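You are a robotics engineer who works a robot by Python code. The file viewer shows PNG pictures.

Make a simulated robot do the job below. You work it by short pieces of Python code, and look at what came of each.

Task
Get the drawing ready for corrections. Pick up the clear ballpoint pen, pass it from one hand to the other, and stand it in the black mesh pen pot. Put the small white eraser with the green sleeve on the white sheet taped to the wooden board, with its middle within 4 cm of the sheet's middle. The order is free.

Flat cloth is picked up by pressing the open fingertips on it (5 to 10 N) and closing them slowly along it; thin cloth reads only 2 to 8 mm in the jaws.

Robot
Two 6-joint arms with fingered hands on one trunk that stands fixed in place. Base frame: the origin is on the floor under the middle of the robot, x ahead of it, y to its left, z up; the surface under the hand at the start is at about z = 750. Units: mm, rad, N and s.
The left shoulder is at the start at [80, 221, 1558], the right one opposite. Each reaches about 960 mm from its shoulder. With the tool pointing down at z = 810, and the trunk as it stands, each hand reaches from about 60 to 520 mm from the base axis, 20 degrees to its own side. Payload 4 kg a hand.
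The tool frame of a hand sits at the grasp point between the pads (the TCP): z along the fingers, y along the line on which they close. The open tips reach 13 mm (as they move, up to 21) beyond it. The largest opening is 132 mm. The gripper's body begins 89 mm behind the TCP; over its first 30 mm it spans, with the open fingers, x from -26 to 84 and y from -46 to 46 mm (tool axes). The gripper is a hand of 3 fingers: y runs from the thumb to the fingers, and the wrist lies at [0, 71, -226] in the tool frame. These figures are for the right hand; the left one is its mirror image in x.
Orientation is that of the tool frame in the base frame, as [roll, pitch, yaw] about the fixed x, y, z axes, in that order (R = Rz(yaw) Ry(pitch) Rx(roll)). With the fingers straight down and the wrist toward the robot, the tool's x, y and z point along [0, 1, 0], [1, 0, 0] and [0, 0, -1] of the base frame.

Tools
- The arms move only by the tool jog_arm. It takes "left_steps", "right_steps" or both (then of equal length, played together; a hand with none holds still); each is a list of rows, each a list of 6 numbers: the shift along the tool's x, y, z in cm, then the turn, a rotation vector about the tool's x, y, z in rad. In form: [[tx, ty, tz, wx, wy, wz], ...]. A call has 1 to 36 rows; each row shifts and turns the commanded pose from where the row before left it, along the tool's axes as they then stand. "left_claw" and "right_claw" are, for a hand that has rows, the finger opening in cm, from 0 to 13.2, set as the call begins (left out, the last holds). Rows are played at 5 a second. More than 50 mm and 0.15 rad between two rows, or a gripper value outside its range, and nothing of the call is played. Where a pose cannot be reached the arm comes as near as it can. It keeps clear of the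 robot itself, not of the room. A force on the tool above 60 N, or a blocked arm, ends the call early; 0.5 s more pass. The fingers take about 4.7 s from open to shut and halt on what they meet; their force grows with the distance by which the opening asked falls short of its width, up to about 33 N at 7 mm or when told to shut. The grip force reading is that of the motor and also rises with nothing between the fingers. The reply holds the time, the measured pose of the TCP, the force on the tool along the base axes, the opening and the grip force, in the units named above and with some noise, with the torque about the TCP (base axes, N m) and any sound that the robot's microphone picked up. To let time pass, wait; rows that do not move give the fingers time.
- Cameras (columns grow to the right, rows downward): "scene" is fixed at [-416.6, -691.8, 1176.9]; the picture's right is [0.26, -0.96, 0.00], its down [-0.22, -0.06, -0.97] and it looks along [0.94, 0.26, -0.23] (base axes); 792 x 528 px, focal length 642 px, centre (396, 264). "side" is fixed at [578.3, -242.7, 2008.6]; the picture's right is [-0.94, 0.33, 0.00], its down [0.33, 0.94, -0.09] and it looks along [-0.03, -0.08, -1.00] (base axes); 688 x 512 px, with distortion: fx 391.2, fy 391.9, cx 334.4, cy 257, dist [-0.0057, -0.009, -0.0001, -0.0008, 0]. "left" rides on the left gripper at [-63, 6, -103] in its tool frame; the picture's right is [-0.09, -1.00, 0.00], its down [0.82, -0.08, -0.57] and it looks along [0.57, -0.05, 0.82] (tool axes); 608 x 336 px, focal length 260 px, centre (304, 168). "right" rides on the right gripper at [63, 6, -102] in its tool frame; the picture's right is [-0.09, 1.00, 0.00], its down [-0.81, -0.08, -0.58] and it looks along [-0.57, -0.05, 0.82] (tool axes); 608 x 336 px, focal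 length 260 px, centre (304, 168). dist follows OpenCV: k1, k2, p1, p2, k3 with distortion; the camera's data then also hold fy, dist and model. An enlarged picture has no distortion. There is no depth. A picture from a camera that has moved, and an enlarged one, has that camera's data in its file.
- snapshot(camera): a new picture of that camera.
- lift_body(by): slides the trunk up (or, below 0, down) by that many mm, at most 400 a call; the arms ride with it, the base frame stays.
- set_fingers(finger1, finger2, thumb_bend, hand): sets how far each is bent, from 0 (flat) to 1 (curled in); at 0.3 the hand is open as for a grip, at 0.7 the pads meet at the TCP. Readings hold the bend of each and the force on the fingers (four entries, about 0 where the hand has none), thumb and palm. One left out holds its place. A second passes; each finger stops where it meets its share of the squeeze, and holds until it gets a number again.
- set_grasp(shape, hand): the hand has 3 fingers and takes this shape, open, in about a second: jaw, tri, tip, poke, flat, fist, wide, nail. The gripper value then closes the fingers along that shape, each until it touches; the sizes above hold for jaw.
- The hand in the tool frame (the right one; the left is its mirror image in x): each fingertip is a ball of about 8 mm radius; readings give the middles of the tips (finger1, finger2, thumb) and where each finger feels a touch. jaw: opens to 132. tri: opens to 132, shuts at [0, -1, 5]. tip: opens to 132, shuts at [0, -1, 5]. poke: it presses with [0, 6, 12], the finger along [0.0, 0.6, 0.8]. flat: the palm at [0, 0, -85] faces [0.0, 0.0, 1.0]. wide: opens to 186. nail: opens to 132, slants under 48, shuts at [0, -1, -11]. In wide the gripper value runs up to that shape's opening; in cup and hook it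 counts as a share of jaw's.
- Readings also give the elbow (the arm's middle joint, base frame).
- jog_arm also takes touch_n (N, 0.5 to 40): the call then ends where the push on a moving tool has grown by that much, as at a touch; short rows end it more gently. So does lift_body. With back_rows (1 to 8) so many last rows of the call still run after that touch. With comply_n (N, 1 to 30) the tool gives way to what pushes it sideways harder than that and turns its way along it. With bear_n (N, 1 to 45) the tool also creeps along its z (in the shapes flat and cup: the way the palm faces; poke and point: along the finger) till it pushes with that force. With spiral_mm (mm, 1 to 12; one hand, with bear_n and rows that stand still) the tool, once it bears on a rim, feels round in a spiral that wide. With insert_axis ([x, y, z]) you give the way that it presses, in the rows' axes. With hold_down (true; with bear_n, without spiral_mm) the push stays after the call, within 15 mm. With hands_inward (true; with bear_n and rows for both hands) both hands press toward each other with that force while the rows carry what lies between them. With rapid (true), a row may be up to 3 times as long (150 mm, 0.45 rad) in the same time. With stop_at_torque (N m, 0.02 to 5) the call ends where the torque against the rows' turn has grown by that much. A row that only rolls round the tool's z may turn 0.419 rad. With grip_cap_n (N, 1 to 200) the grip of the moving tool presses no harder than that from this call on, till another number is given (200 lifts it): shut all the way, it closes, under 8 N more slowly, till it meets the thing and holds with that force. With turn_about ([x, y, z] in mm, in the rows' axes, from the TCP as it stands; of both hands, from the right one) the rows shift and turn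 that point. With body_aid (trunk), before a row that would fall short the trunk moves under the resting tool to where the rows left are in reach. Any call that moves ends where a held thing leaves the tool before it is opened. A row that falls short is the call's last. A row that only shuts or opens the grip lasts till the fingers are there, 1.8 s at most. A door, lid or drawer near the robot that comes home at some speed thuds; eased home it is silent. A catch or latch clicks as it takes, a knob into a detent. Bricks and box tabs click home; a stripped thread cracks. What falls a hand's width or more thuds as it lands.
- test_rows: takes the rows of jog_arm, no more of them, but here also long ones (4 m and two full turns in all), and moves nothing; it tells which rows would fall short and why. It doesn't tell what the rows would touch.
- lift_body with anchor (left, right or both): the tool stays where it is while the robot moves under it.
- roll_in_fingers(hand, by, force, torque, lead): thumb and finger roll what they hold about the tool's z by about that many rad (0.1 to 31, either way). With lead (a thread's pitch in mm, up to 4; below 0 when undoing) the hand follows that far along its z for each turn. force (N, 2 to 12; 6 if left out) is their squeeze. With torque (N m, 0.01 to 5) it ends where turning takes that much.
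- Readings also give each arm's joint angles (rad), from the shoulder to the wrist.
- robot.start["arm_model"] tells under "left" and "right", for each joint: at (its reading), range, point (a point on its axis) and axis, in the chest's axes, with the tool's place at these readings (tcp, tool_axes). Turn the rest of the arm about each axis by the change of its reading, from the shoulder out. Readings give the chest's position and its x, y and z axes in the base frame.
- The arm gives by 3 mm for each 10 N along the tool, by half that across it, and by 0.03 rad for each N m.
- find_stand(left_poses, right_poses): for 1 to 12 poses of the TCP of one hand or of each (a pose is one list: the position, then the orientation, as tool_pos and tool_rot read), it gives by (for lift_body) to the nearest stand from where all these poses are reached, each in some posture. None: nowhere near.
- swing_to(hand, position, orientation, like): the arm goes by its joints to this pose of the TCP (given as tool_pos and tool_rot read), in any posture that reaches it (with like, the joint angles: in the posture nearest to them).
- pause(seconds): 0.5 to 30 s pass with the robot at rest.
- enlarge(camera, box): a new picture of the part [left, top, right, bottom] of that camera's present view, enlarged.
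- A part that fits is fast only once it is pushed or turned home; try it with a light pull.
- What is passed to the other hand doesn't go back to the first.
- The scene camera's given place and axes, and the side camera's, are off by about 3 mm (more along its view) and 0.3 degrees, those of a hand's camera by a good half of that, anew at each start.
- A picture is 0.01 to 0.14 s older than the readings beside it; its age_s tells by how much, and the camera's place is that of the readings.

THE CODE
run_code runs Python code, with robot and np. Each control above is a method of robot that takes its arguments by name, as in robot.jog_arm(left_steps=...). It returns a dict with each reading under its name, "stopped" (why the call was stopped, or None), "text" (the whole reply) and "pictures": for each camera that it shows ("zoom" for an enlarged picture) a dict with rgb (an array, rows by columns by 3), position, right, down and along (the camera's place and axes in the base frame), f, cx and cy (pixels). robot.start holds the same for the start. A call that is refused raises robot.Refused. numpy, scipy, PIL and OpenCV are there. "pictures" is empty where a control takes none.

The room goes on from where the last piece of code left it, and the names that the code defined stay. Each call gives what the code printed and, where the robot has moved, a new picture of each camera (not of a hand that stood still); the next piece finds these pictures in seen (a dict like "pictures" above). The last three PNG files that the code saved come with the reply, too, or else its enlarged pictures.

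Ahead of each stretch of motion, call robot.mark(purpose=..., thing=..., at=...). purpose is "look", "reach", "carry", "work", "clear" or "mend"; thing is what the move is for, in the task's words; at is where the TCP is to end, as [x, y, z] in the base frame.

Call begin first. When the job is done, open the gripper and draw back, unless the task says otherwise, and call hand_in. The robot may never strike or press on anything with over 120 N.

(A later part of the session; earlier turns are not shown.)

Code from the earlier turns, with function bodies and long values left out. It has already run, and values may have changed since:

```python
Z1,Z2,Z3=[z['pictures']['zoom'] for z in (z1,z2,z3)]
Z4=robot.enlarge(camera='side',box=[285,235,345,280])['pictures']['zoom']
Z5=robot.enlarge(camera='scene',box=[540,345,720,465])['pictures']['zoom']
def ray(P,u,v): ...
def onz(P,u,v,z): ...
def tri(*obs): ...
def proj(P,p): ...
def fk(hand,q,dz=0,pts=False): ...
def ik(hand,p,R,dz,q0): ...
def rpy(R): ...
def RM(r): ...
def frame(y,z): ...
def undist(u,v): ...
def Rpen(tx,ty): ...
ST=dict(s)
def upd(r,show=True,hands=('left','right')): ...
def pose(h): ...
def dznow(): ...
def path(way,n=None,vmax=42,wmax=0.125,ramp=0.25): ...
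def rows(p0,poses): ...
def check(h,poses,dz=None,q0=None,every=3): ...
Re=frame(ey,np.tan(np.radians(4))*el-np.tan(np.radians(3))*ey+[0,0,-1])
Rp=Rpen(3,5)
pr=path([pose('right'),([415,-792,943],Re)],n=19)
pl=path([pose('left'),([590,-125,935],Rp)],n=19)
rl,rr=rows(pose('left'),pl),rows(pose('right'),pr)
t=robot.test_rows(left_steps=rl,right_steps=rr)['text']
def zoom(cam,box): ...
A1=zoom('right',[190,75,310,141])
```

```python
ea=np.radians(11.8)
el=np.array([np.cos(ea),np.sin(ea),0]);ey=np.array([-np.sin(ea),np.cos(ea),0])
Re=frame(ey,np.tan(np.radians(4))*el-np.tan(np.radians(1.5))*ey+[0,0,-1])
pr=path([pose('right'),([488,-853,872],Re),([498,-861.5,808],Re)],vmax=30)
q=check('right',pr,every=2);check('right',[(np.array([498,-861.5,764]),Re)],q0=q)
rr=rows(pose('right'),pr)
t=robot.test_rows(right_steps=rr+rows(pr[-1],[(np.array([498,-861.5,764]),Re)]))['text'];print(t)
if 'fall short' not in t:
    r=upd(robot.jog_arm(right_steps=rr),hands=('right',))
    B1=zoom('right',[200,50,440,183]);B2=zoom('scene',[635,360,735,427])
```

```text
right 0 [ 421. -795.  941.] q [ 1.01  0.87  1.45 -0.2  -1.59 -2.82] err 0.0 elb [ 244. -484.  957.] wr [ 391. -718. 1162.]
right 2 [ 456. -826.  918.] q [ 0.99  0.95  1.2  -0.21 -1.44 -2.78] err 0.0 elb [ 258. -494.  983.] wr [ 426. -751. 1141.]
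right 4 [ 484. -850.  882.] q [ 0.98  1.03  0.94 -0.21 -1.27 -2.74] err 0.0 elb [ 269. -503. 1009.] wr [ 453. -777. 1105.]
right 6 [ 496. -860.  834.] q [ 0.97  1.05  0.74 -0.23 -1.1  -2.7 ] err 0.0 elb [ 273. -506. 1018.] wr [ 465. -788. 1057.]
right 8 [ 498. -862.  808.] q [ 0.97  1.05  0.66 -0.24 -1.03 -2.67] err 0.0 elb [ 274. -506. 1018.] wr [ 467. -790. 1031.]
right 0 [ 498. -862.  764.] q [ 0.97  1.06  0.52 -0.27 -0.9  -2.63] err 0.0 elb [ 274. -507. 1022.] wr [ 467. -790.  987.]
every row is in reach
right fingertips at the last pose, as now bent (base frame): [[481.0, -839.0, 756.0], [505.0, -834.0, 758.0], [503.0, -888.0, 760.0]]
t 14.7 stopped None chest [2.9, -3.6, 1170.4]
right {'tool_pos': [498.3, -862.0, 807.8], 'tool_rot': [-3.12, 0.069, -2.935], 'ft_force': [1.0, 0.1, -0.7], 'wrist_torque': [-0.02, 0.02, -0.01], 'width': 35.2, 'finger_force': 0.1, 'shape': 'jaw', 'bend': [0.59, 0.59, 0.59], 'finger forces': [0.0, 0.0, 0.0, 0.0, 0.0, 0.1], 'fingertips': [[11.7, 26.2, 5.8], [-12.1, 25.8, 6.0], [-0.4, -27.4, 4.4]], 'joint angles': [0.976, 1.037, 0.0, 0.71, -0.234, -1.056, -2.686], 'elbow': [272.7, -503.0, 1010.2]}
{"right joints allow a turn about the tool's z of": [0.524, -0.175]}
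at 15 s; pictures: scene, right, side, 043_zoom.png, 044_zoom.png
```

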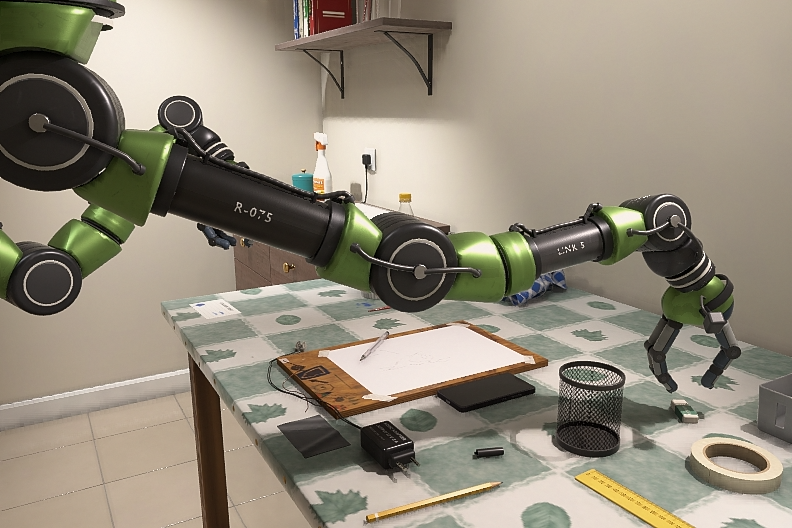

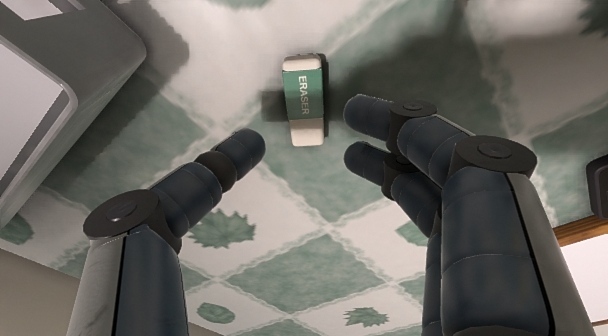

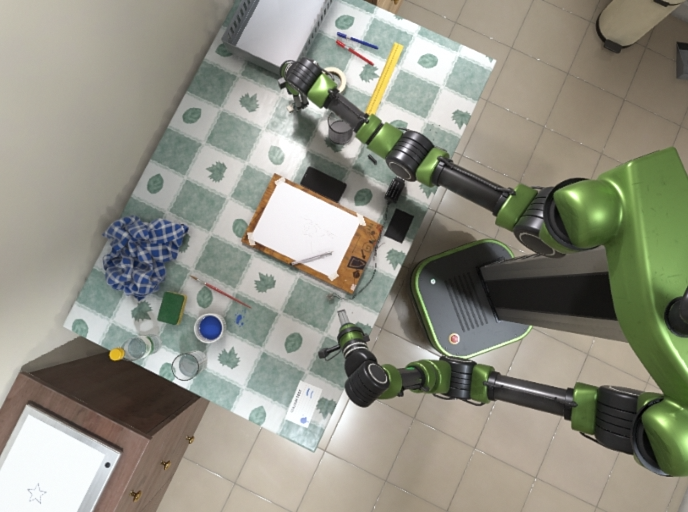

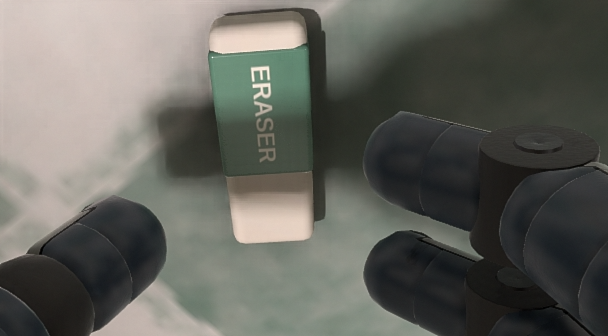

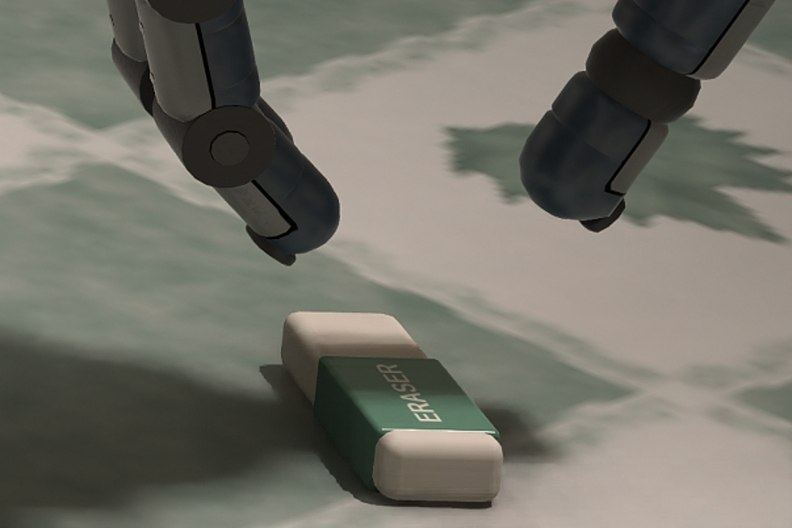

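```python
pts=[]
for a,b,c in [((208,110),(210,54),(499,431)),((294,102),(305,51),(380,431)),((325,219),(311,172),(320,357)),((244,227),(226,176),(438,359))]:
    p=tri((A1,*a),(B1,*b));pts.append(p[0])
    print(p,tri((B1,*b),(B2,*c)),onz(B1,*b,764))
print(onz(B1,273,241,763),onz(B1,257,30,763))
p,R=pose('right')
for t in ST['right_fingertips']:
    w=p+R@t;print(w,proj(B1,w),proj(B2,w))
# thickness from scene zoom
print((500-431)/B2['f']*np.linalg.norm(np.array([475,-866,760])-B2['position']))
```

```text
(array([ 478.768, -877.047,  760.686]), [0.4, 0.4]) (array([ 474.869, -877.645,  770.07 ]), [1.0, 1.0]) [ 477.196 -877.048  764.   ]
(array([ 474.772, -856.848,  761.797]), [0.1, 0.1]) (array([ 472.285, -858.258,  768.881]), [0.9, 0.9]) [ 474.156 -856.984  764.   ]
(array([ 503.485, -850.917,  761.894]), [0.0, 0.0]) (array([ 499.217, -852.399,  769.522]), [0.6, 0.6]) [ 502.355 -851.179  764.   ]
(array([ 509.312, -871.46 ,  758.655]), [0.4, 0.4]) (array([ 502.215, -872.114,  770.269]), [0.9, 0.9]) [ 505.935 -871.395  764.   ]
[ 523.977 -857.728  763.   ] [ 471.372 -867.583  763.   ]
[ 481.958 -838.79   800.644] [405.618 176.76 ] [265.715 226.486]
[ 505.292 -834.312  802.094] [399.598 286.343] [222.619 163.864]
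[ 504.586 -888.768  804.029] [123.274 261.373] [552.043 188.39 ]
13.629968870910725
at 15 s; pictures: none, as the robot has not moved
```

```python
p,R=pose('right')
zs=[803,798,793,788,783,778,774,771.5,770,769,768,767,766,765,764]
pr=[(np.array([498.0,-862.1,z]),R) for z in zs]
r=upd(robot.jog_arm(right_steps=rows((p,R),pr),touch_n=3),hands=('right',))
B3=zoom('scene',[635,370,735,437])
```

```text
t 18.5 stopped stopped in row 15 (right hand): the force on the tool changed by as much as was asked; the commanded pose now lies on the row's line, as far along as the tool got chest [2.8, -3.4, 1170.4]
right {'tool_pos': [497.4, -860.9, 766.5], 'tool_rot': [-3.121, 0.068, -2.935], 'ft_force': [-0.3, 0.4, 1.7], 'wrist_torque': [0.05, 0.03, 0.02], 'width': 36.0, 'finger_force': 0.1, 'shape': 'jaw', 'bend': [0.59, 0.59, 0.59], 'finger forces': [1.5, 0.1, 0.0, 0.1, 0.0, 0.1], 'fingertips': [[12.7, 25.9, 4.6], [-12.1, 25.8, 6.0], [-0.4, -27.4, 4.4]], 'touch': [[15.8, 25.5, 15.0], None, None], 'joint angles': [0.976, 1.038, 0.0, 0.588, -0.251, -0.939, -2.651], 'elbow': [272.7, -503.0, 1010.2]}
{"right joints allow a turn about the tool's z of": [0.349, -0.175], 'stopped in row 15 (right hand)': "the force on the tool changed by as much as was asked; the commanded pose now lies on the row's line, as far along as the tool got"}
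at 18 s; pictures: scene, right, side, 047_zoom.png
```

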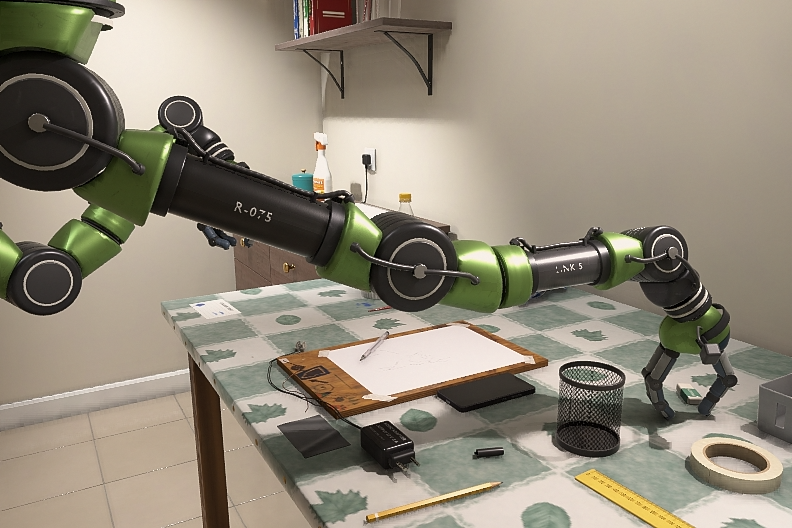

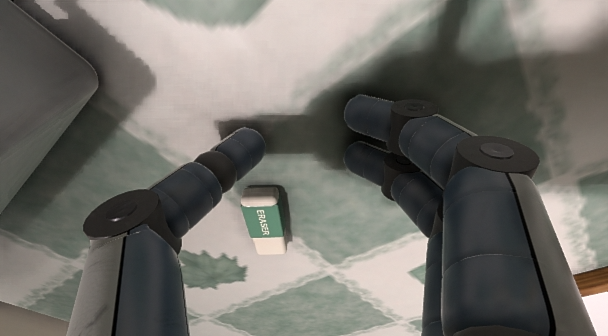

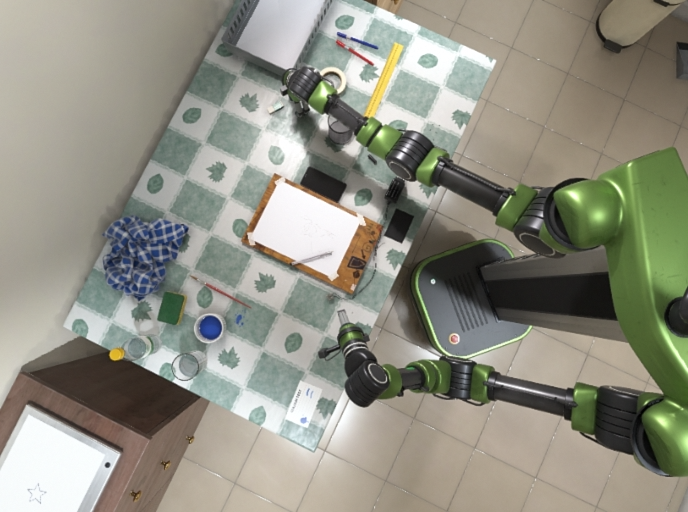

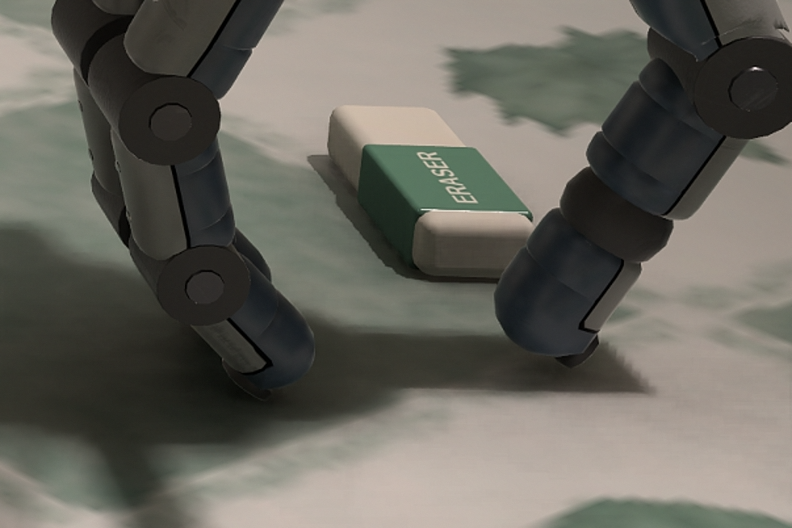

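```python
C1=zoom('right',[190,175,340,258]);C2=zoom('side',[245,80,325,140]);C3=zoom('side',[230,160,400,310])
```

```text
at 18 s; pictures: 049_zoom.png, 050_zoom.png, 051_zoom.png
```

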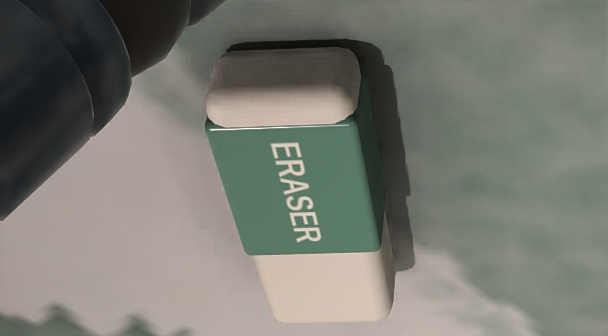

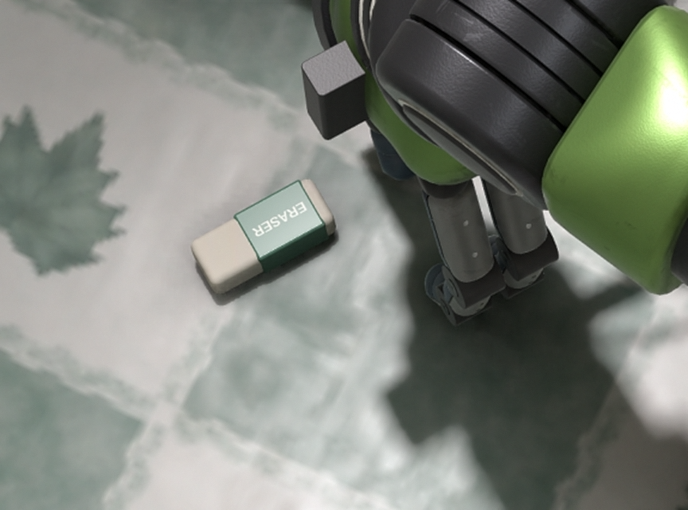

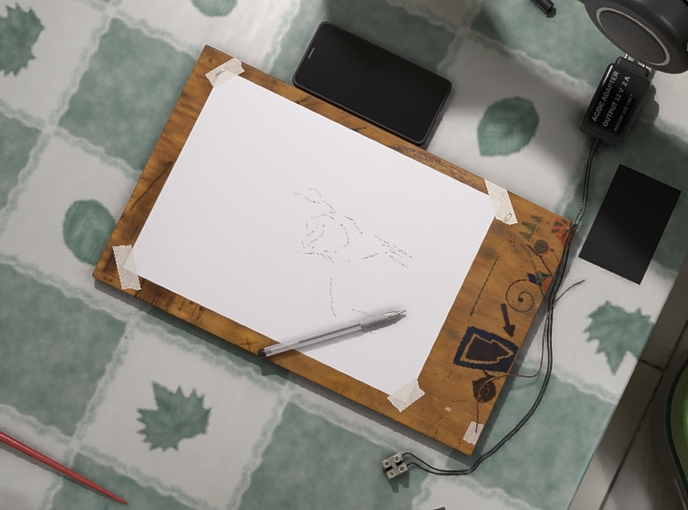

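```python
for a,b,b0 in [((208,128),(298,181),(212,125)),((356,124),(322,222),(229,155)),((379,251),(259,257),(182,181)),((247,254),(235,215),(164,151))]:
    print(onz(C1,*a,763.5),onz(C2,*b,763.5),onz(C2,*b,763.5)-onz(Z3,*b0,763.5))
print(onz(C1,331,321,762.5),onz(C1,282,95,762.5))
def Rer(ang,a,b):
    ea=np.radians(ang);el=np.array([np.cos(ea),np.sin(ea),0]);ey=np.array([-np.sin(ea),np.cos(ea),0])
    return frame(ey,np.tan(np.radians(a))*el-np.tan(np.radians(b))*ey+[0,0,-1])
for a,b in [(4,1.5),(4,6),(6,8),(4,10),(8,10),(5,12),(0,15),(5,15),(0,20)]:
    R=Rer(9.5,a,b);p=np.array([556,-876,766.]);w=p+R@[0,71,-226]
    print(a,b,np.hypot(*(w[:2]-[79.2,-222.8])).round(),w[2].round(),[(dz,)+tuple(np.round([x[0][3],x[1]],2)) for dz in(-388,-450,-500,-550) for x in [ik('right',p,R,dz,ST['right_joint angles'])]])
```

```text
[ 540.325 -893.403  763.5  ] [ 542.337 -891.7    763.5  ] [ 63.553 -16.038   0.   ]
[ 536.824 -872.867  763.5  ] [ 538.832 -872.86   763.5  ] [ 63.123 -15.46    0.   ]
[ 565.35  -867.893  763.5  ] [ 566.517 -867.591  763.5  ] [ 63.236 -15.36    0.   ]
[ 568.912 -888.455  763.5  ] [ 569.921 -886.791  763.5  ] [ 63.047 -16.148   0.   ]
[ 587.324 -874.762  762.5  ] [ 533.428 -883.27   762.5  ]
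4 1.5 733.0 990.0 [(-388, np.float64(0.21), np.float64(26.01)), (-450, np.float64(0.21), np.float64(16.57)), (-500, np.float64(0.21), np.float64(11.91)), (-550, np.float64(0.21), np.float64(9.7))]
4 6 718.0 983.0 [(-388, np.float64(0.21), np.float64(17.1)), (-450, np.float64(0.21), np.float64(7.17)), (-500, np.float64(0.21), np.float64(2.21)), (-550, np.float64(0.27), np.float64(0.0))]
6 8 708.0 979.0 [(-388, np.float64(0.21), np.float64(10.96)), (-450, np.float64(0.21), np.float64(0.73)), (-500, np.float64(0.48), np.float64(0.0)), (-550, np.float64(0.55), np.float64(0.0))]
4 10 706.0 976.0 [(-388, np.float64(0.21), np.float64(9.57)), (-450, np.float64(0.33), np.float64(0.0)), (-500, np.float64(0.52), np.float64(0.0)), (-550, np.float64(0.59), np.float64(0.0))]
8 10 699.0 974.0 [(-388, np.float64(0.21), np.float64(4.99)), (-450, np.float64(0.5), np.float64(0.0)), (-500, np.float64(0.62), np.float64(0.0)), (-550, np.float64(0.68), np.float64(0.0))]
5 12 698.0 972.0 [(-388, np.float64(0.21), np.float64(4.78)), (-450, np.float64(0.51), np.float64(0.0)), (-500, np.float64(0.63), np.float64(0.0)), (-550, np.float64(0.69), np.float64(0.0))]
0 15 697.0 966.0 [(-388, np.float64(0.21), np.float64(5.77)), (-450, np.float64(0.5), np.float64(0.0)), (-500, np.float64(0.63), np.float64(0.0)), (-550, np.float64(0.69), np.float64(0.0))]
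5 15 689.0 965.0 [(-388, np.float64(0.29), np.float64(0.0)), (-450, np.float64(0.63), np.float64(0.0)), (-500, np.float64(0.73), np.float64(0.0)), (-550, np.float64(0.78), np.float64(0.0))]
0 20 683.0 954.0 [(-388, np.float64(0.39), np.float64(0.0)), (-450, np.float64(0.67), np.float64(0.0)), (-500, np.float64(0.77), np.float64(0.0)), (-550, np.float64(0.83), np.float64(0.0))]
at 18 s; pictures: none, as the robot has not moved
```

```python
Re=Rer(14,8,0)
ea=np.radians(9.8);el=np.array([np.cos(ea),np.sin(ea),0]);ey=np.array([-np.sin(ea),np.cos(ea),0])
EG=np.array([560.5,-879,766])-2*el+12*ey;print(EG)
robot.mark(purpose='mend',thing='small white eraser with the green sleeve',at=[float(x) for x in EG])
p,R=pose('right')
pr=path([(p,R),(p+[1,0,14],R),([522,-862,800],Re)],n=8)
pl=path([pose('left'),([584,-215,885],Rp)],n=8)
qr=check('right',pr,every=9);ql=check('left',pl,every=9)
qr=check('right',pr[-1:],-523,qr);ql=check('left',pl[-1:],-523,ql)
check('right',[(EG,Re)],-523,qr);check('left',[(np.array([580,-366,762]),Rpen(4,1))],-523,ql)
rl,rr=rows(pose('left'),pl),rows(pose('right'),pr)
t=robot.test_rows(left_steps=rl,right_steps=rr)['text'];print(t)
if 'fall short' not in t:
    r=upd(robot.jog_arm(left_steps=rl,right_steps=rr,right_claw=5.8),show=False)
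    print(r['stopped'])
    if r['stopped'] is None:
        r=upd(robot.lift_body(by=-135,anchor='both'))
        D1=zoom('right',[170,90,410,223])
```

```text
[ 556.487 -867.516  766.   ]
right 0 [ 497. -861.  769.] q [ 0.97  1.06  0.53 -0.26 -0.91 -2.64] err 0.0 elb [ 274. -507. 1022.] wr [ 467. -790.  992.]
right 7 [ 522. -862.  800.] q [ 0.97  1.17  0.41 -0.16 -0.89 -2.68] err 0.0 elb [ 282. -518. 1058.] wr [ 474. -801. 1023.]
left 0 [ 587. -128.  936.] q [-0.48  0.8   1.57  0.71 -1.84  2.36] err 0.0 elb [342.  86. 936.] wr [ 579.  -37. 1154.]
left 7 [ 584. -215.  885.] q [-0.61  0.82  1.34  0.62 -1.63  2.32] err 0.0 elb [326.  49. 943.] wr [ 576. -125. 1103.]
right 0 [ 522. -862.  800.] q [ 0.97  1.23  0.67 -0.13 -1.21 -2.74] err 0.0 elb [ 286. -524.  947.] wr [ 474. -801. 1023.]
left 0 [ 584. -215.  885.] q [-0.61  1.05  1.34  0.64 -1.81  2.45] err 0.0 elb [361.  25. 880.] wr [ 576. -125. 1103.]
right 0 [ 556. -868.  766.] q [ 0.94  1.4   0.21 -0.18 -0.91 -2.64] err 4.7 elb [ 302. -524. 1011.] wr [ 505. -801.  988.]
left 0 [ 580 -366  762] q [-0.81  1.23  0.56  0.48 -1.26  2.28] err 0.0 elb [332. -44. 946.] wr [ 568. -291.  986.]
every row is in reach
left fingertips at the last pose, as now bent (base frame): [[596.0, -194.0, 895.0], [573.0, -193.0, 894.0], [582.0, -235.0, 899.0]]
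right fingertips at the last pose, as now bent (base frame): [[505.0, -840.0, 793.0], [528.0, -834.0, 795.0], [529.0, -889.0, 796.0]]
None
t 23.2 stopped None chest [2.6, -2.8, 1036.6]
left {'tool_pos': [584.6, -213.9, 885.1], 'tool_rot': [-3.056, 0.059, 3.088], 'ft_force': [-0.6, 0.4, -0.5], 'wrist_torque': [-0.02, 0.02, -0.03], 'width': 24.0, 'finger_force': 0.1, 'shape': 'nail', 'bend': [0.68, 0.68, 0.48], 'finger forces': [0.1, 0.0, 0.0, 0.0, 0.1, 0.0], 'fingertips': [[-12.3, 19.7, -11.5], [12.5, 20.3, -11.1], [0.9, -20.7, -12.5]], 'joint angles': [-0.606, 1.038, 0.0, 1.367, 0.642, -1.822, 2.454], 'elbow': [361.9, 26.9, 878.9]}
right {'tool_pos': [522.3, -862.4, 800.4], 'tool_rot': [-3.135, 0.141, -2.896], 'ft_force': [0.2, 0.2, 0.0], 'wrist_torque': [0.01, 0.01, -0.02], 'width': 57.2, 'finger_force': 0.0, 'shape': 'jaw', 'bend': [0.52, 0.53, 0.53], 'finger forces': [0.0, 0.0, 0.0, 0.0, 0.0, 0.0], 'fingertips': [[11.6, 36.9, 5.5], [-12.4, 37.2, 5.9], [0.0, -38.4, 4.5]], 'joint angles': [0.976, 1.206, 0.0, 0.74, -0.127, -1.236, -2.742], 'elbow': [286.0, -522.9, 937.1]}
{}
at 23 s; pictures: scene, right, left, side, 055_zoom.png
```

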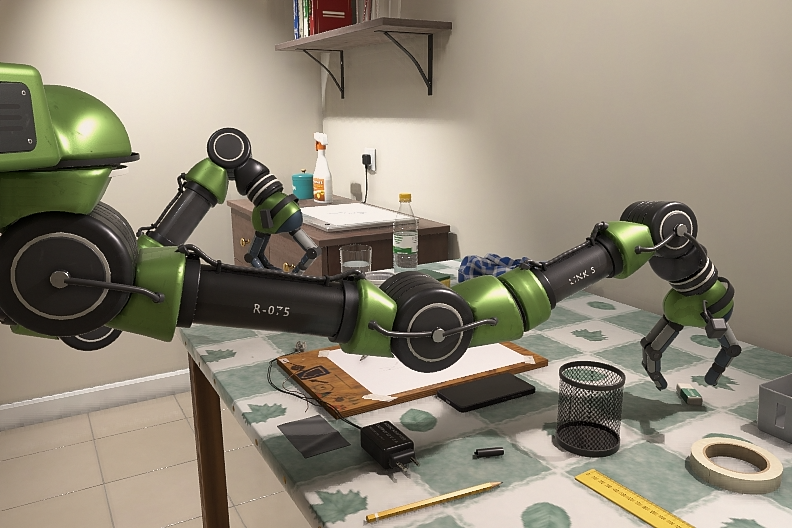

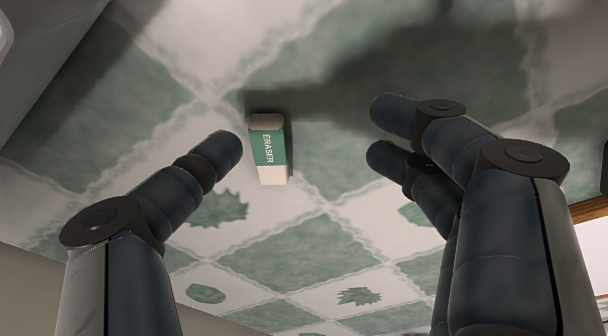

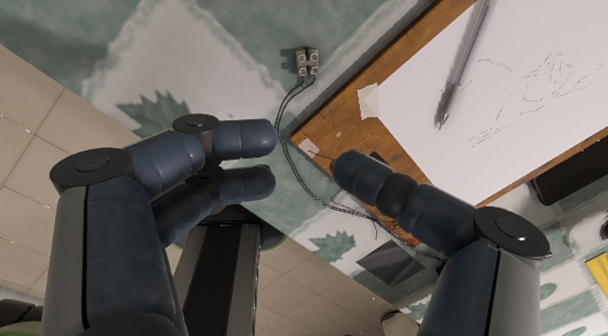

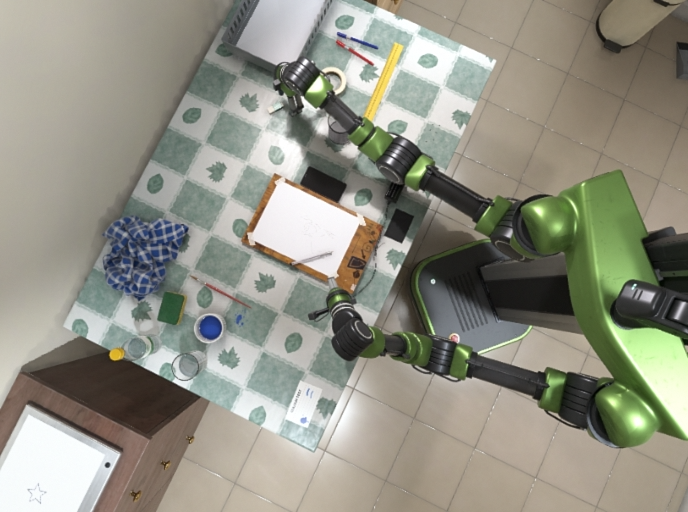

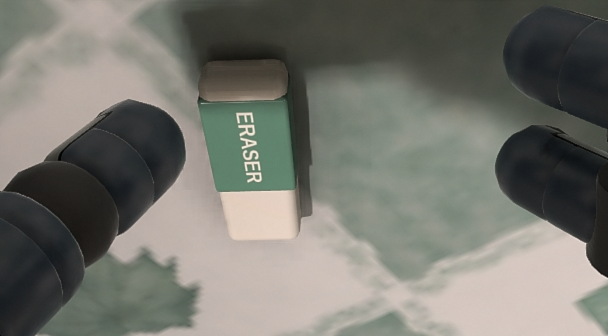

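```python
print(np.array([onz(D1,*a,763.5) for a in [(199,103),(287,99),(295,190),(217,191),(262,238),(244,80)]]))
EG=np.array([560.3,-879,766])-0.5*el+20*ey;print(EG)
Re=Rer(11.5,8,0)
robot.mark(purpose='reach',thing='small white eraser with the green sleeve',at=[float(x) for x in EG])
p,R=pose('right')
pr=path([(p,R),(EG+[-3,0,24],Re),(EG+[0,0,14],Re)],n=6)
rr=rows((p,R),pr)
t=robot.test_rows(right_steps=rr+rows(pr[-1],[(EG-[0,0,3],Re)]))['text'];print(t)
if 'fall short' not in t:
    r=upd(robot.jog_arm(right_steps=rr,right_claw=7.2),hands=('right',))
    D2=zoom('right',[170,60,410,193])
```

```text
[[ 540.824 -892.925  763.5  ]
 [ 536.624 -872.363  763.5  ]
 [ 565.449 -867.409  763.5  ]
 [ 568.831 -887.987  763.5  ]
 [ 585.4   -874.792  763.5  ]
 [ 532.817 -882.699  763.5  ]]
[ 556.403 -859.377  766.   ]
every row is in reach
right fingertips at the last pose, as now bent (base frame): [[538.0, -825.0, 756.0], [561.0, -820.0, 758.0], [564.0, -896.0, 759.0]]
t 25.5 stopped None chest [2.6, -2.8, 1036.6]
right {'tool_pos': [555.2, -859.4, 780.8], 'tool_rot': [3.14, 0.139, -2.938], 'ft_force': [0.0, -0.1, 0.2], 'wrist_torque': [0.0, 0.01, -0.03], 'width': 71.0, 'finger_force': 0.0, 'shape': 'jaw', 'bend': [0.48, 0.49, 0.49], 'finger forces': [0.0, 0.1, 0.0, 0.0, 0.1, 0.1], 'fingertips': [[12.4, 43.7, 4.7], [-12.2, 43.1, 5.5], [0.0, -45.1, 3.7]], 'joint angles': [0.93, 1.312, 0.0, 0.456, -0.199, -1.082, -2.62], 'elbow': [304.4, -519.0, 976.0]}
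{"right joints allow a turn about the tool's z of": [0.175, -0.175]}
at 25 s; pictures: scene, right, side, 059_zoom.png
```

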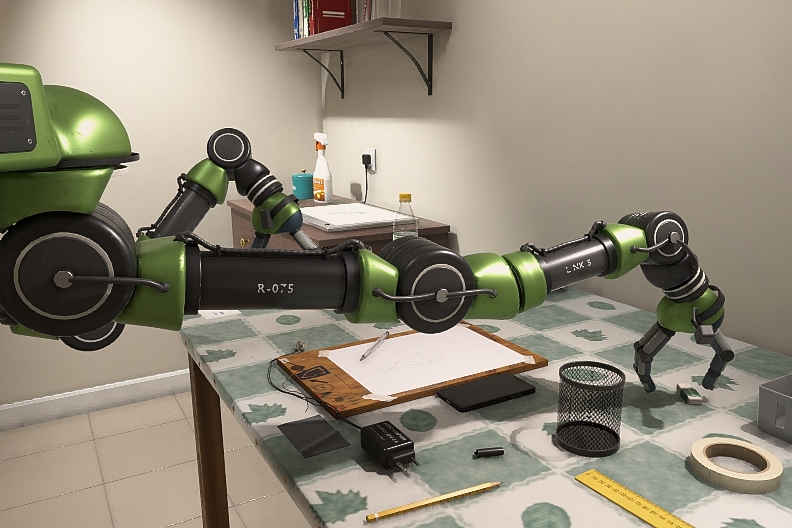

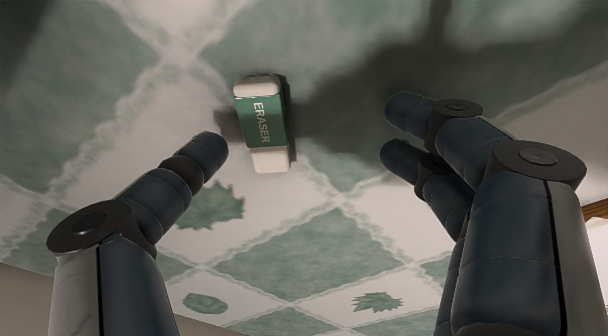

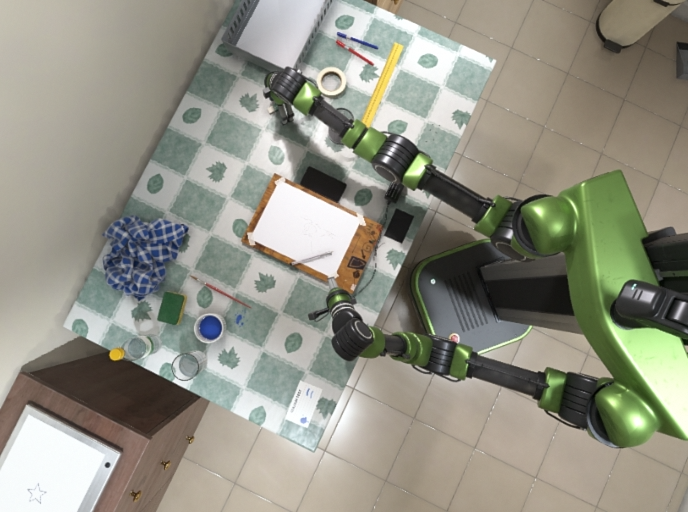

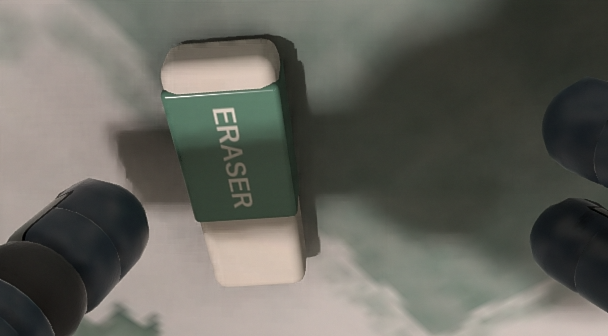

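```python
print(np.array([onz(D2,*a,763.5) for a in [(163,97),(277,91),(295,215),(196,221),(259,284),(220,66)]]))
p,R=pose('right')
g=p-0.8*el+1.5*ey;g[2]=765.6
pr=[(p+(g-p)*u,R) for u in (0.3,0.6,0.8,0.92,1)]
r=upd(robot.jog_arm(right_steps=rows((p,R),pr),touch_n=8),hands=('right',))
if r['stopped'] is None:
    r=upd(robot.jog_arm(right_steps=[[0]*6],right_claw=2.6,grip_cap_n=10),hands=('right',))
D3=zoom('right',[190,70,430,203]);D4=zoom('scene',[625,355,735,428])
```

```text
[[ 539.082 -894.112  763.5  ]
 [ 535.83  -873.889  763.5  ]
 [ 563.439 -868.919  763.5  ]
 [ 567.052 -889.343  763.5  ]
 [ 584.113 -875.81   763.5  ]
 [ 532.127 -883.907  763.5  ]]
t 26.7 stopped None chest [2.5, -2.6, 1036.6]
right {'tool_pos': [552.8, -857.4, 766.5], 'tool_rot': [3.14, 0.139, -2.938], 'ft_force': [0.5, -0.2, 1.5], 'wrist_torque': [0.07, 0.06, 0.01], 'width': 70.9, 'finger_force': 0.0, 'shape': 'jaw', 'bend': [0.48, 0.49, 0.49], 'finger forces': [1.8, 0.1, 0.0, 0.0, 0.0, 0.0], 'fingertips': [[12.4, 43.7, 4.7], [-12.2, 43.1, 5.5], [0.0, -45.1, 3.7]], 'touch': [[17.0, 44.9, 14.6], None, None], 'joint angles': [0.93, 1.274, 0.0, 0.496, -0.199, -1.086, -2.62], 'elbow': [303.0, -517.5, 960.6]}
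{"right joints allow a turn about the tool's z of": [0.175, -0.175]}
t 28.3 stopped None chest [3.4, -1.9, 1035.6]
right {'tool_pos': [554.1, -856.4, 766.4], 'tool_rot': [3.139, 0.139, -2.94], 'ft_force': [-0.7, 1.2, 4.7], 'mean force': [-0.31, 0.99, 3.1], 'wrist_torque': [0.1, 0.07, -0.03], 'width': 24.7, 'finger_force': 0.1, 'shape': 'jaw', 'bend': [0.62, 0.62, 0.63], 'finger forces': [4.2, 0.0, 0.0, 0.0, 0.0, 0.0], 'fingertips': [[12.1, 21.5, 5.9], [-12.1, 20.7, 5.1], [0.1, -21.9, 4.8]], 'touch': [[16.5, 20.8, 15.3], None, None], 'joint angles': [0.93, 1.279, 0.0, 0.485, -0.201, -1.084, -2.62], 'elbow': [299.7, -514.7, 964.6]}
{"right joints allow a turn about the tool's z of": [0.175, -0.175]}
at 28 s; pictures: scene, right, side, 063_zoom.png, 064_zoom.png
```

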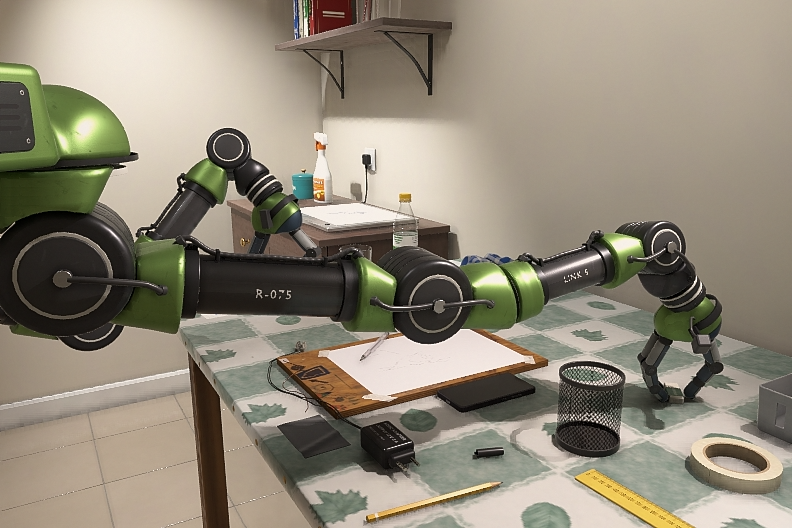

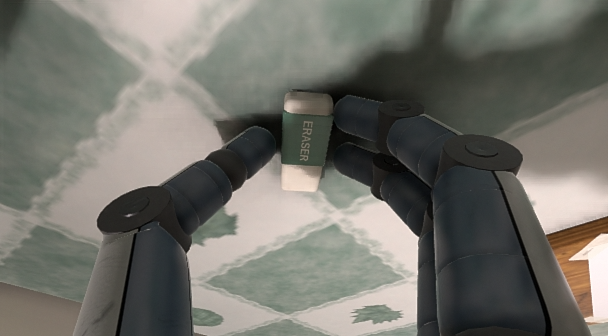

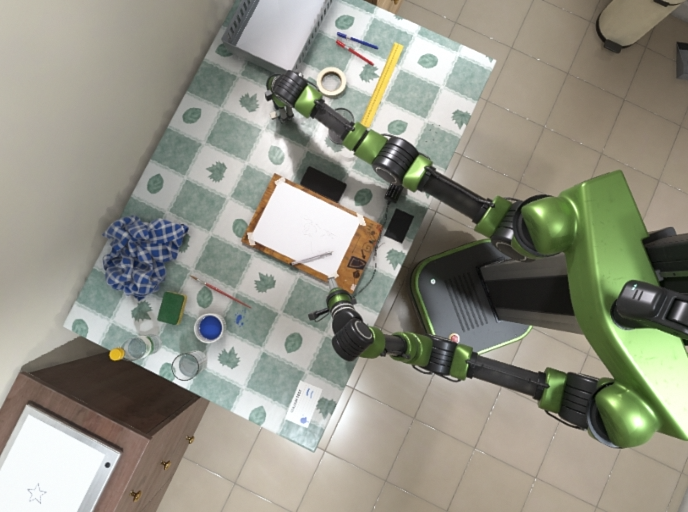

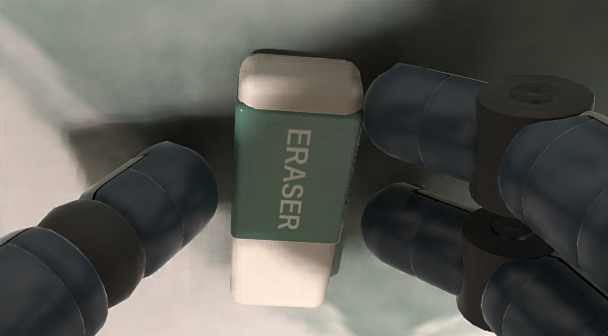

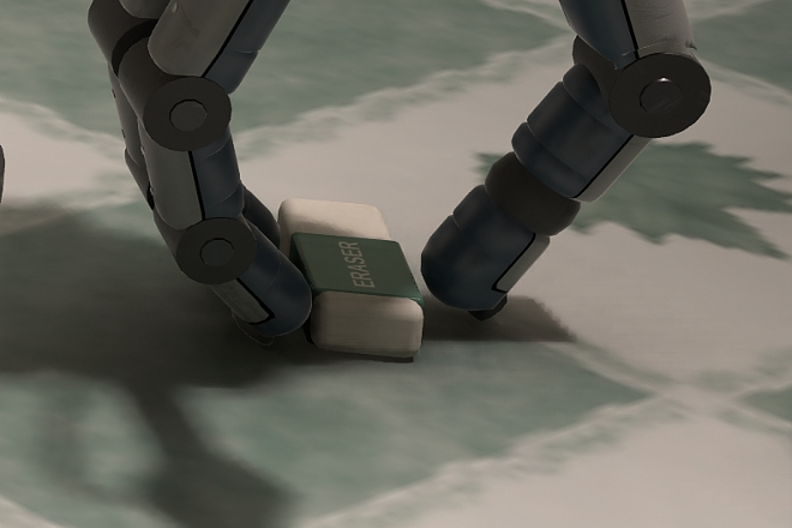

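```python
r=upd(robot.jog_arm(right_steps=[[0]*6]*4,right_claw=0,grip_cap_n=8),hands=('right',))
D3=zoom('right',[190,70,430,203]);D4=zoom('scene',[625,355,735,428])
L0=zoom('left',[380,0,580,140])
```

```text
t 29.9 stopped None chest [3.5, -2.1, 1035.6]
right {'tool_pos': [554.3, -856.6, 765.9], 'tool_rot': [3.139, 0.139, -2.94], 'ft_force': [-0.9, 1.2, 3.2], 'mean force': [-0.26, 1.32, 3.89], 'wrist_torque': [0.08, 0.03, -0.01], 'width': 18.3, 'finger_force': 7.7, 'shape': 'jaw', 'bend': [0.64, 0.65, 0.65], 'finger forces': [7.0, 3.8, 0.0, 0.1, 7.5, 0.0], 'fingertips': [[11.5, 19.8, 4.5], [-12.1, 15.7, 4.9], [0.5, -16.8, 4.6]], 'touch': [[13.9, 15.4, 9.4], [-10.9, 10.5, 4.2], [-0.6, -9.5, 4.5]], 'joint angles': [0.93, 1.279, 0.0, 0.485, -0.201, -1.082, -2.618], 'elbow': [299.7, -514.7, 964.6]}
{"right joints allow a turn about the tool's z of": [0.175, -0.175]}
at 30 s; pictures: scene, right, side, 067_zoom.png, 068_zoom.png, 069_zoom.png
```

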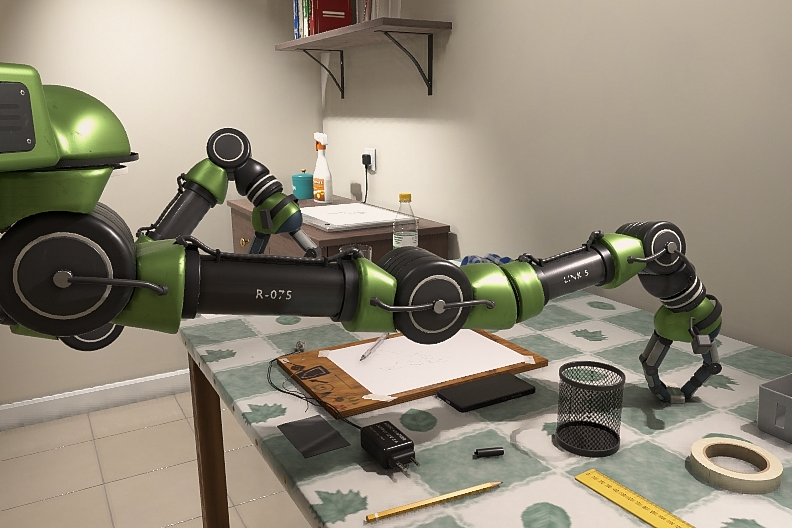

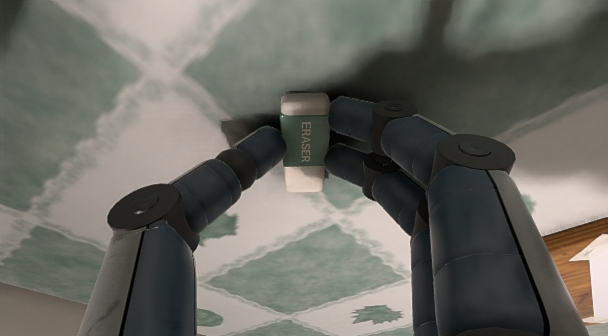

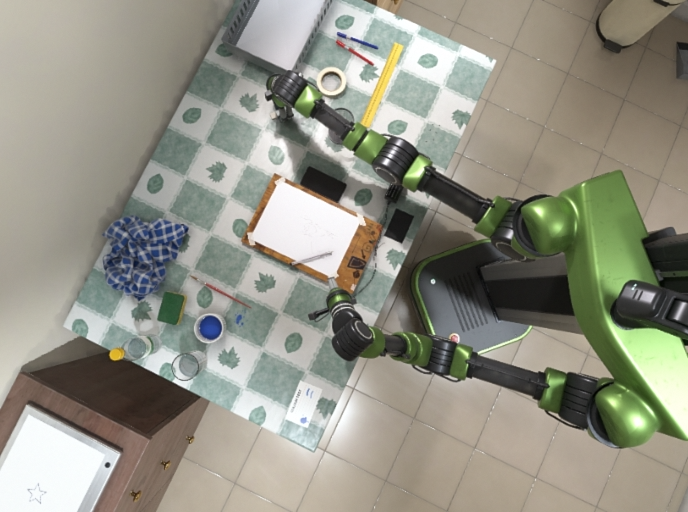

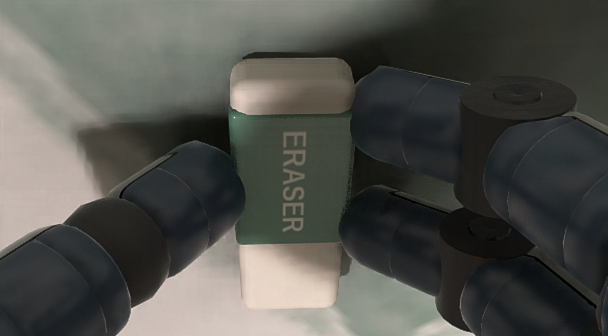

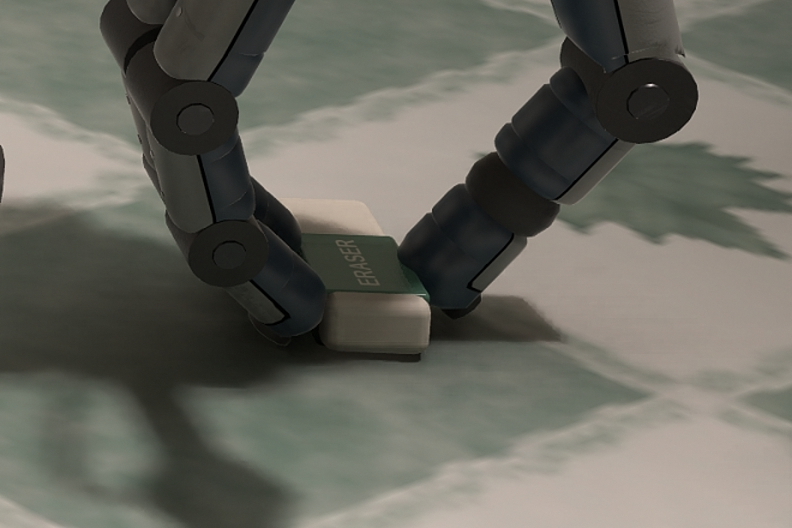

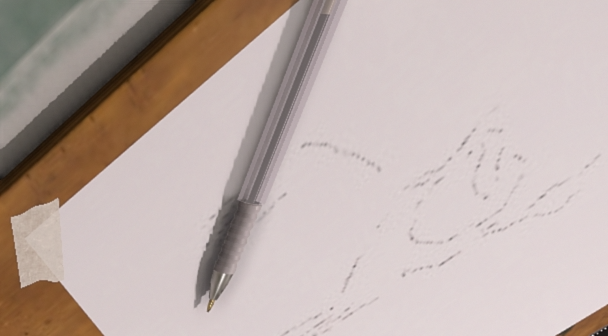

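```python
for a,b,c in [((208,311),(552,185),(238,366)),((251,203),(401,231),(312,290)),((223,272),(490,203),(268,335))]:
    print(tri((L0,*a),(Z4,*b)),tri((L0,*a),(Z2,*c)),onz(L0,*a,766))
print('paper corner',onz(L0,22,238,762),onz(Z4,552,492,762))
E1=zoom('scene',[235,220,335,287])
```

```text
(array([ 540.734, -363.018,  763.575]), [1.2, 1.2]) (array([ 543.444, -364.35 ,  766.15 ]), [2.3, 2.3]) [ 542.761 -361.961  766.   ]
(array([ 585.213, -364.443,  765.371]), [1.1, 1.1]) (array([ 587.434, -366.719,  766.79 ]), [2.6, 2.6]) [ 586.411 -364.451  766.   ]
(array([ 558.421, -363.547,  764.404]), [0.6, 0.6]) (array([ 560.424, -365.216,  766.509]), [2.6, 2.6]) [ 559.483 -362.693  766.   ]
paper corner [ 571.332 -280.073  762.   ] [ 568.387 -280.927  762.   ]
at 30 s; pictures: 071_zoom.png
```

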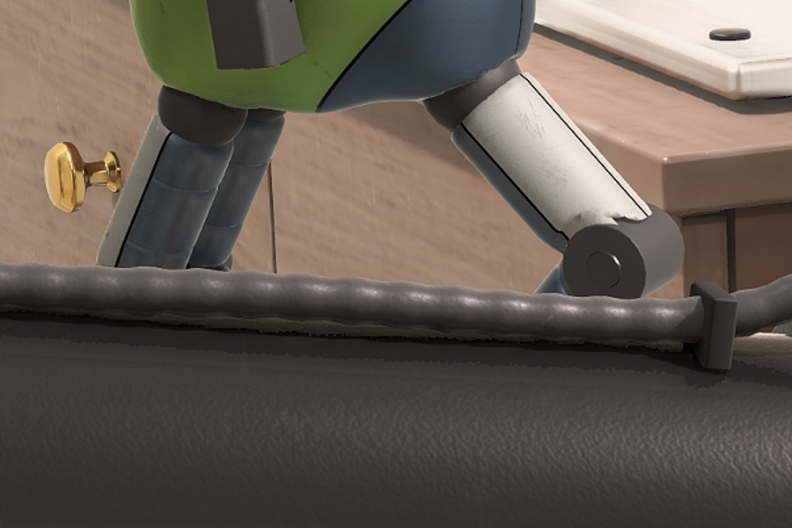

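```python
Rp=Rpen(1.5,0.5)
robot.mark(purpose='reach',thing='clear ballpoint pen',at=[578,-364,760])
p,R=pose('right')
pr=path([(p,R),(p+[0,1,20],R),([556,-845,835],R)],n=10,ramp=0.4)
pl=path([pose('left'),([579,-345,815],Rp),([578,-364.2,786],Rp)],n=10)
qr=check('right',pr,every=9);ql=check('left',pl,every=9)
rl,rr=rows(pose('left'),pl),rows(pose('right'),pr)
t=robot.test_rows(left_steps=rl,right_steps=rr)['text'];print(t)
if 'fall short' not in t:
    r=upd(robot.jog_arm(left_steps=rl,right_steps=rr))
    L1=zoom('left',[180,0,420,200]);L2=zoom('scene',[325,300,425,367]);D4=zoom('scene',[620,315,730,388])
```

```text
right 0 [ 554. -857.  767.] q [ 0.93  1.33  0.38 -0.21 -1.03 -2.61] err 0.0 elb [ 303. -519.  982.] wr [ 510. -794.  991.]
right 9 [ 556. -845.  835.] q [ 0.92  1.33  0.57 -0.2  -1.22 -2.64] err 0.0 elb [ 307. -516.  983.] wr [ 511. -783. 1059.]
left 0 [ 584. -219.  885.] q [-0.61  1.05  1.33  0.63 -1.8   2.44] err 0.0 elb [361.  23. 882.] wr [ 576. -129. 1103.]
left 9 [ 578. -364.  786.] q [-0.8   1.3   0.49  0.5  -1.29  2.3 ] err 0.0 elb [338. -46. 973.] wr [ 576. -292. 1011.]
every row is in reach
left fingertips at the last pose, as now bent (base frame): [[592.0, -345.0, 795.0], [568.0, -344.0, 795.0], [578.0, -386.0, 796.0]]
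right fingertips at the last pose, as now bent (base frame): [[542.0, -830.0, 827.0], [566.0, -828.0, 830.0], [561.0, -863.0, 829.0]]
t 33.2 stopped None chest [2.3, -4.8, 1036.8]
left {'tool_pos': [578.2, -363.6, 784.8], 'tool_rot': [-3.139, 0.023, 3.091], 'ft_force': [-0.7, -0.6, -0.3], 'wrist_torque': [0.01, 0.01, -0.01], 'width': 24.0, 'finger_force': 0.1, 'shape': 'nail', 'bend': [0.68, 0.68, 0.48], 'finger forces': [0.0, 0.0, 0.0, 0.0, 0.0, 0.1], 'fingertips': [[-12.3, 19.7, -11.5], [12.5, 20.3, -11.1], [0.9, -20.7, -12.5]], 'joint angles': [-0.801, 1.269, 0.0, 0.564, 0.494, -1.325, 2.316], 'elbow': [337.2, -46.1, 958.7]}
right {'tool_pos': [557.4, -846.5, 833.4], 'tool_rot': [3.14, 0.139, -2.94], 'ft_force': [-0.1, -0.1, -0.2], 'wrist_torque': [0.0, 0.02, 0.05], 'width': 18.5, 'finger_force': 7.8, 'shape': 'jaw', 'bend': [0.64, 0.65, 0.65], 'finger forces': [4.0, 4.1, 0.0, 0.0, 8.1, 0.0], 'fingertips': [[11.7, 18.4, 4.7], [-12.1, 15.7, 4.9], [0.5, -16.8, 4.6]], 'touch': [[11.9, 12.7, 4.7], [-11.5, 10.1, 5.2], [-1.1, -9.8, 3.8]], 'joint angles': [0.916, 1.302, 0.0, 0.635, -0.194, -1.253, -2.642], 'elbow': [305.0, -519.8, 973.7]}
{"left joints allow a turn about the tool's z of": [0.175, -0.524], "right joints allow a turn about the tool's z of": [0.349, -0.349]}
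at 33 s; pictures: scene, right, left, side, 074_zoom.png, 075_zoom.png, 076_zoom.png
```

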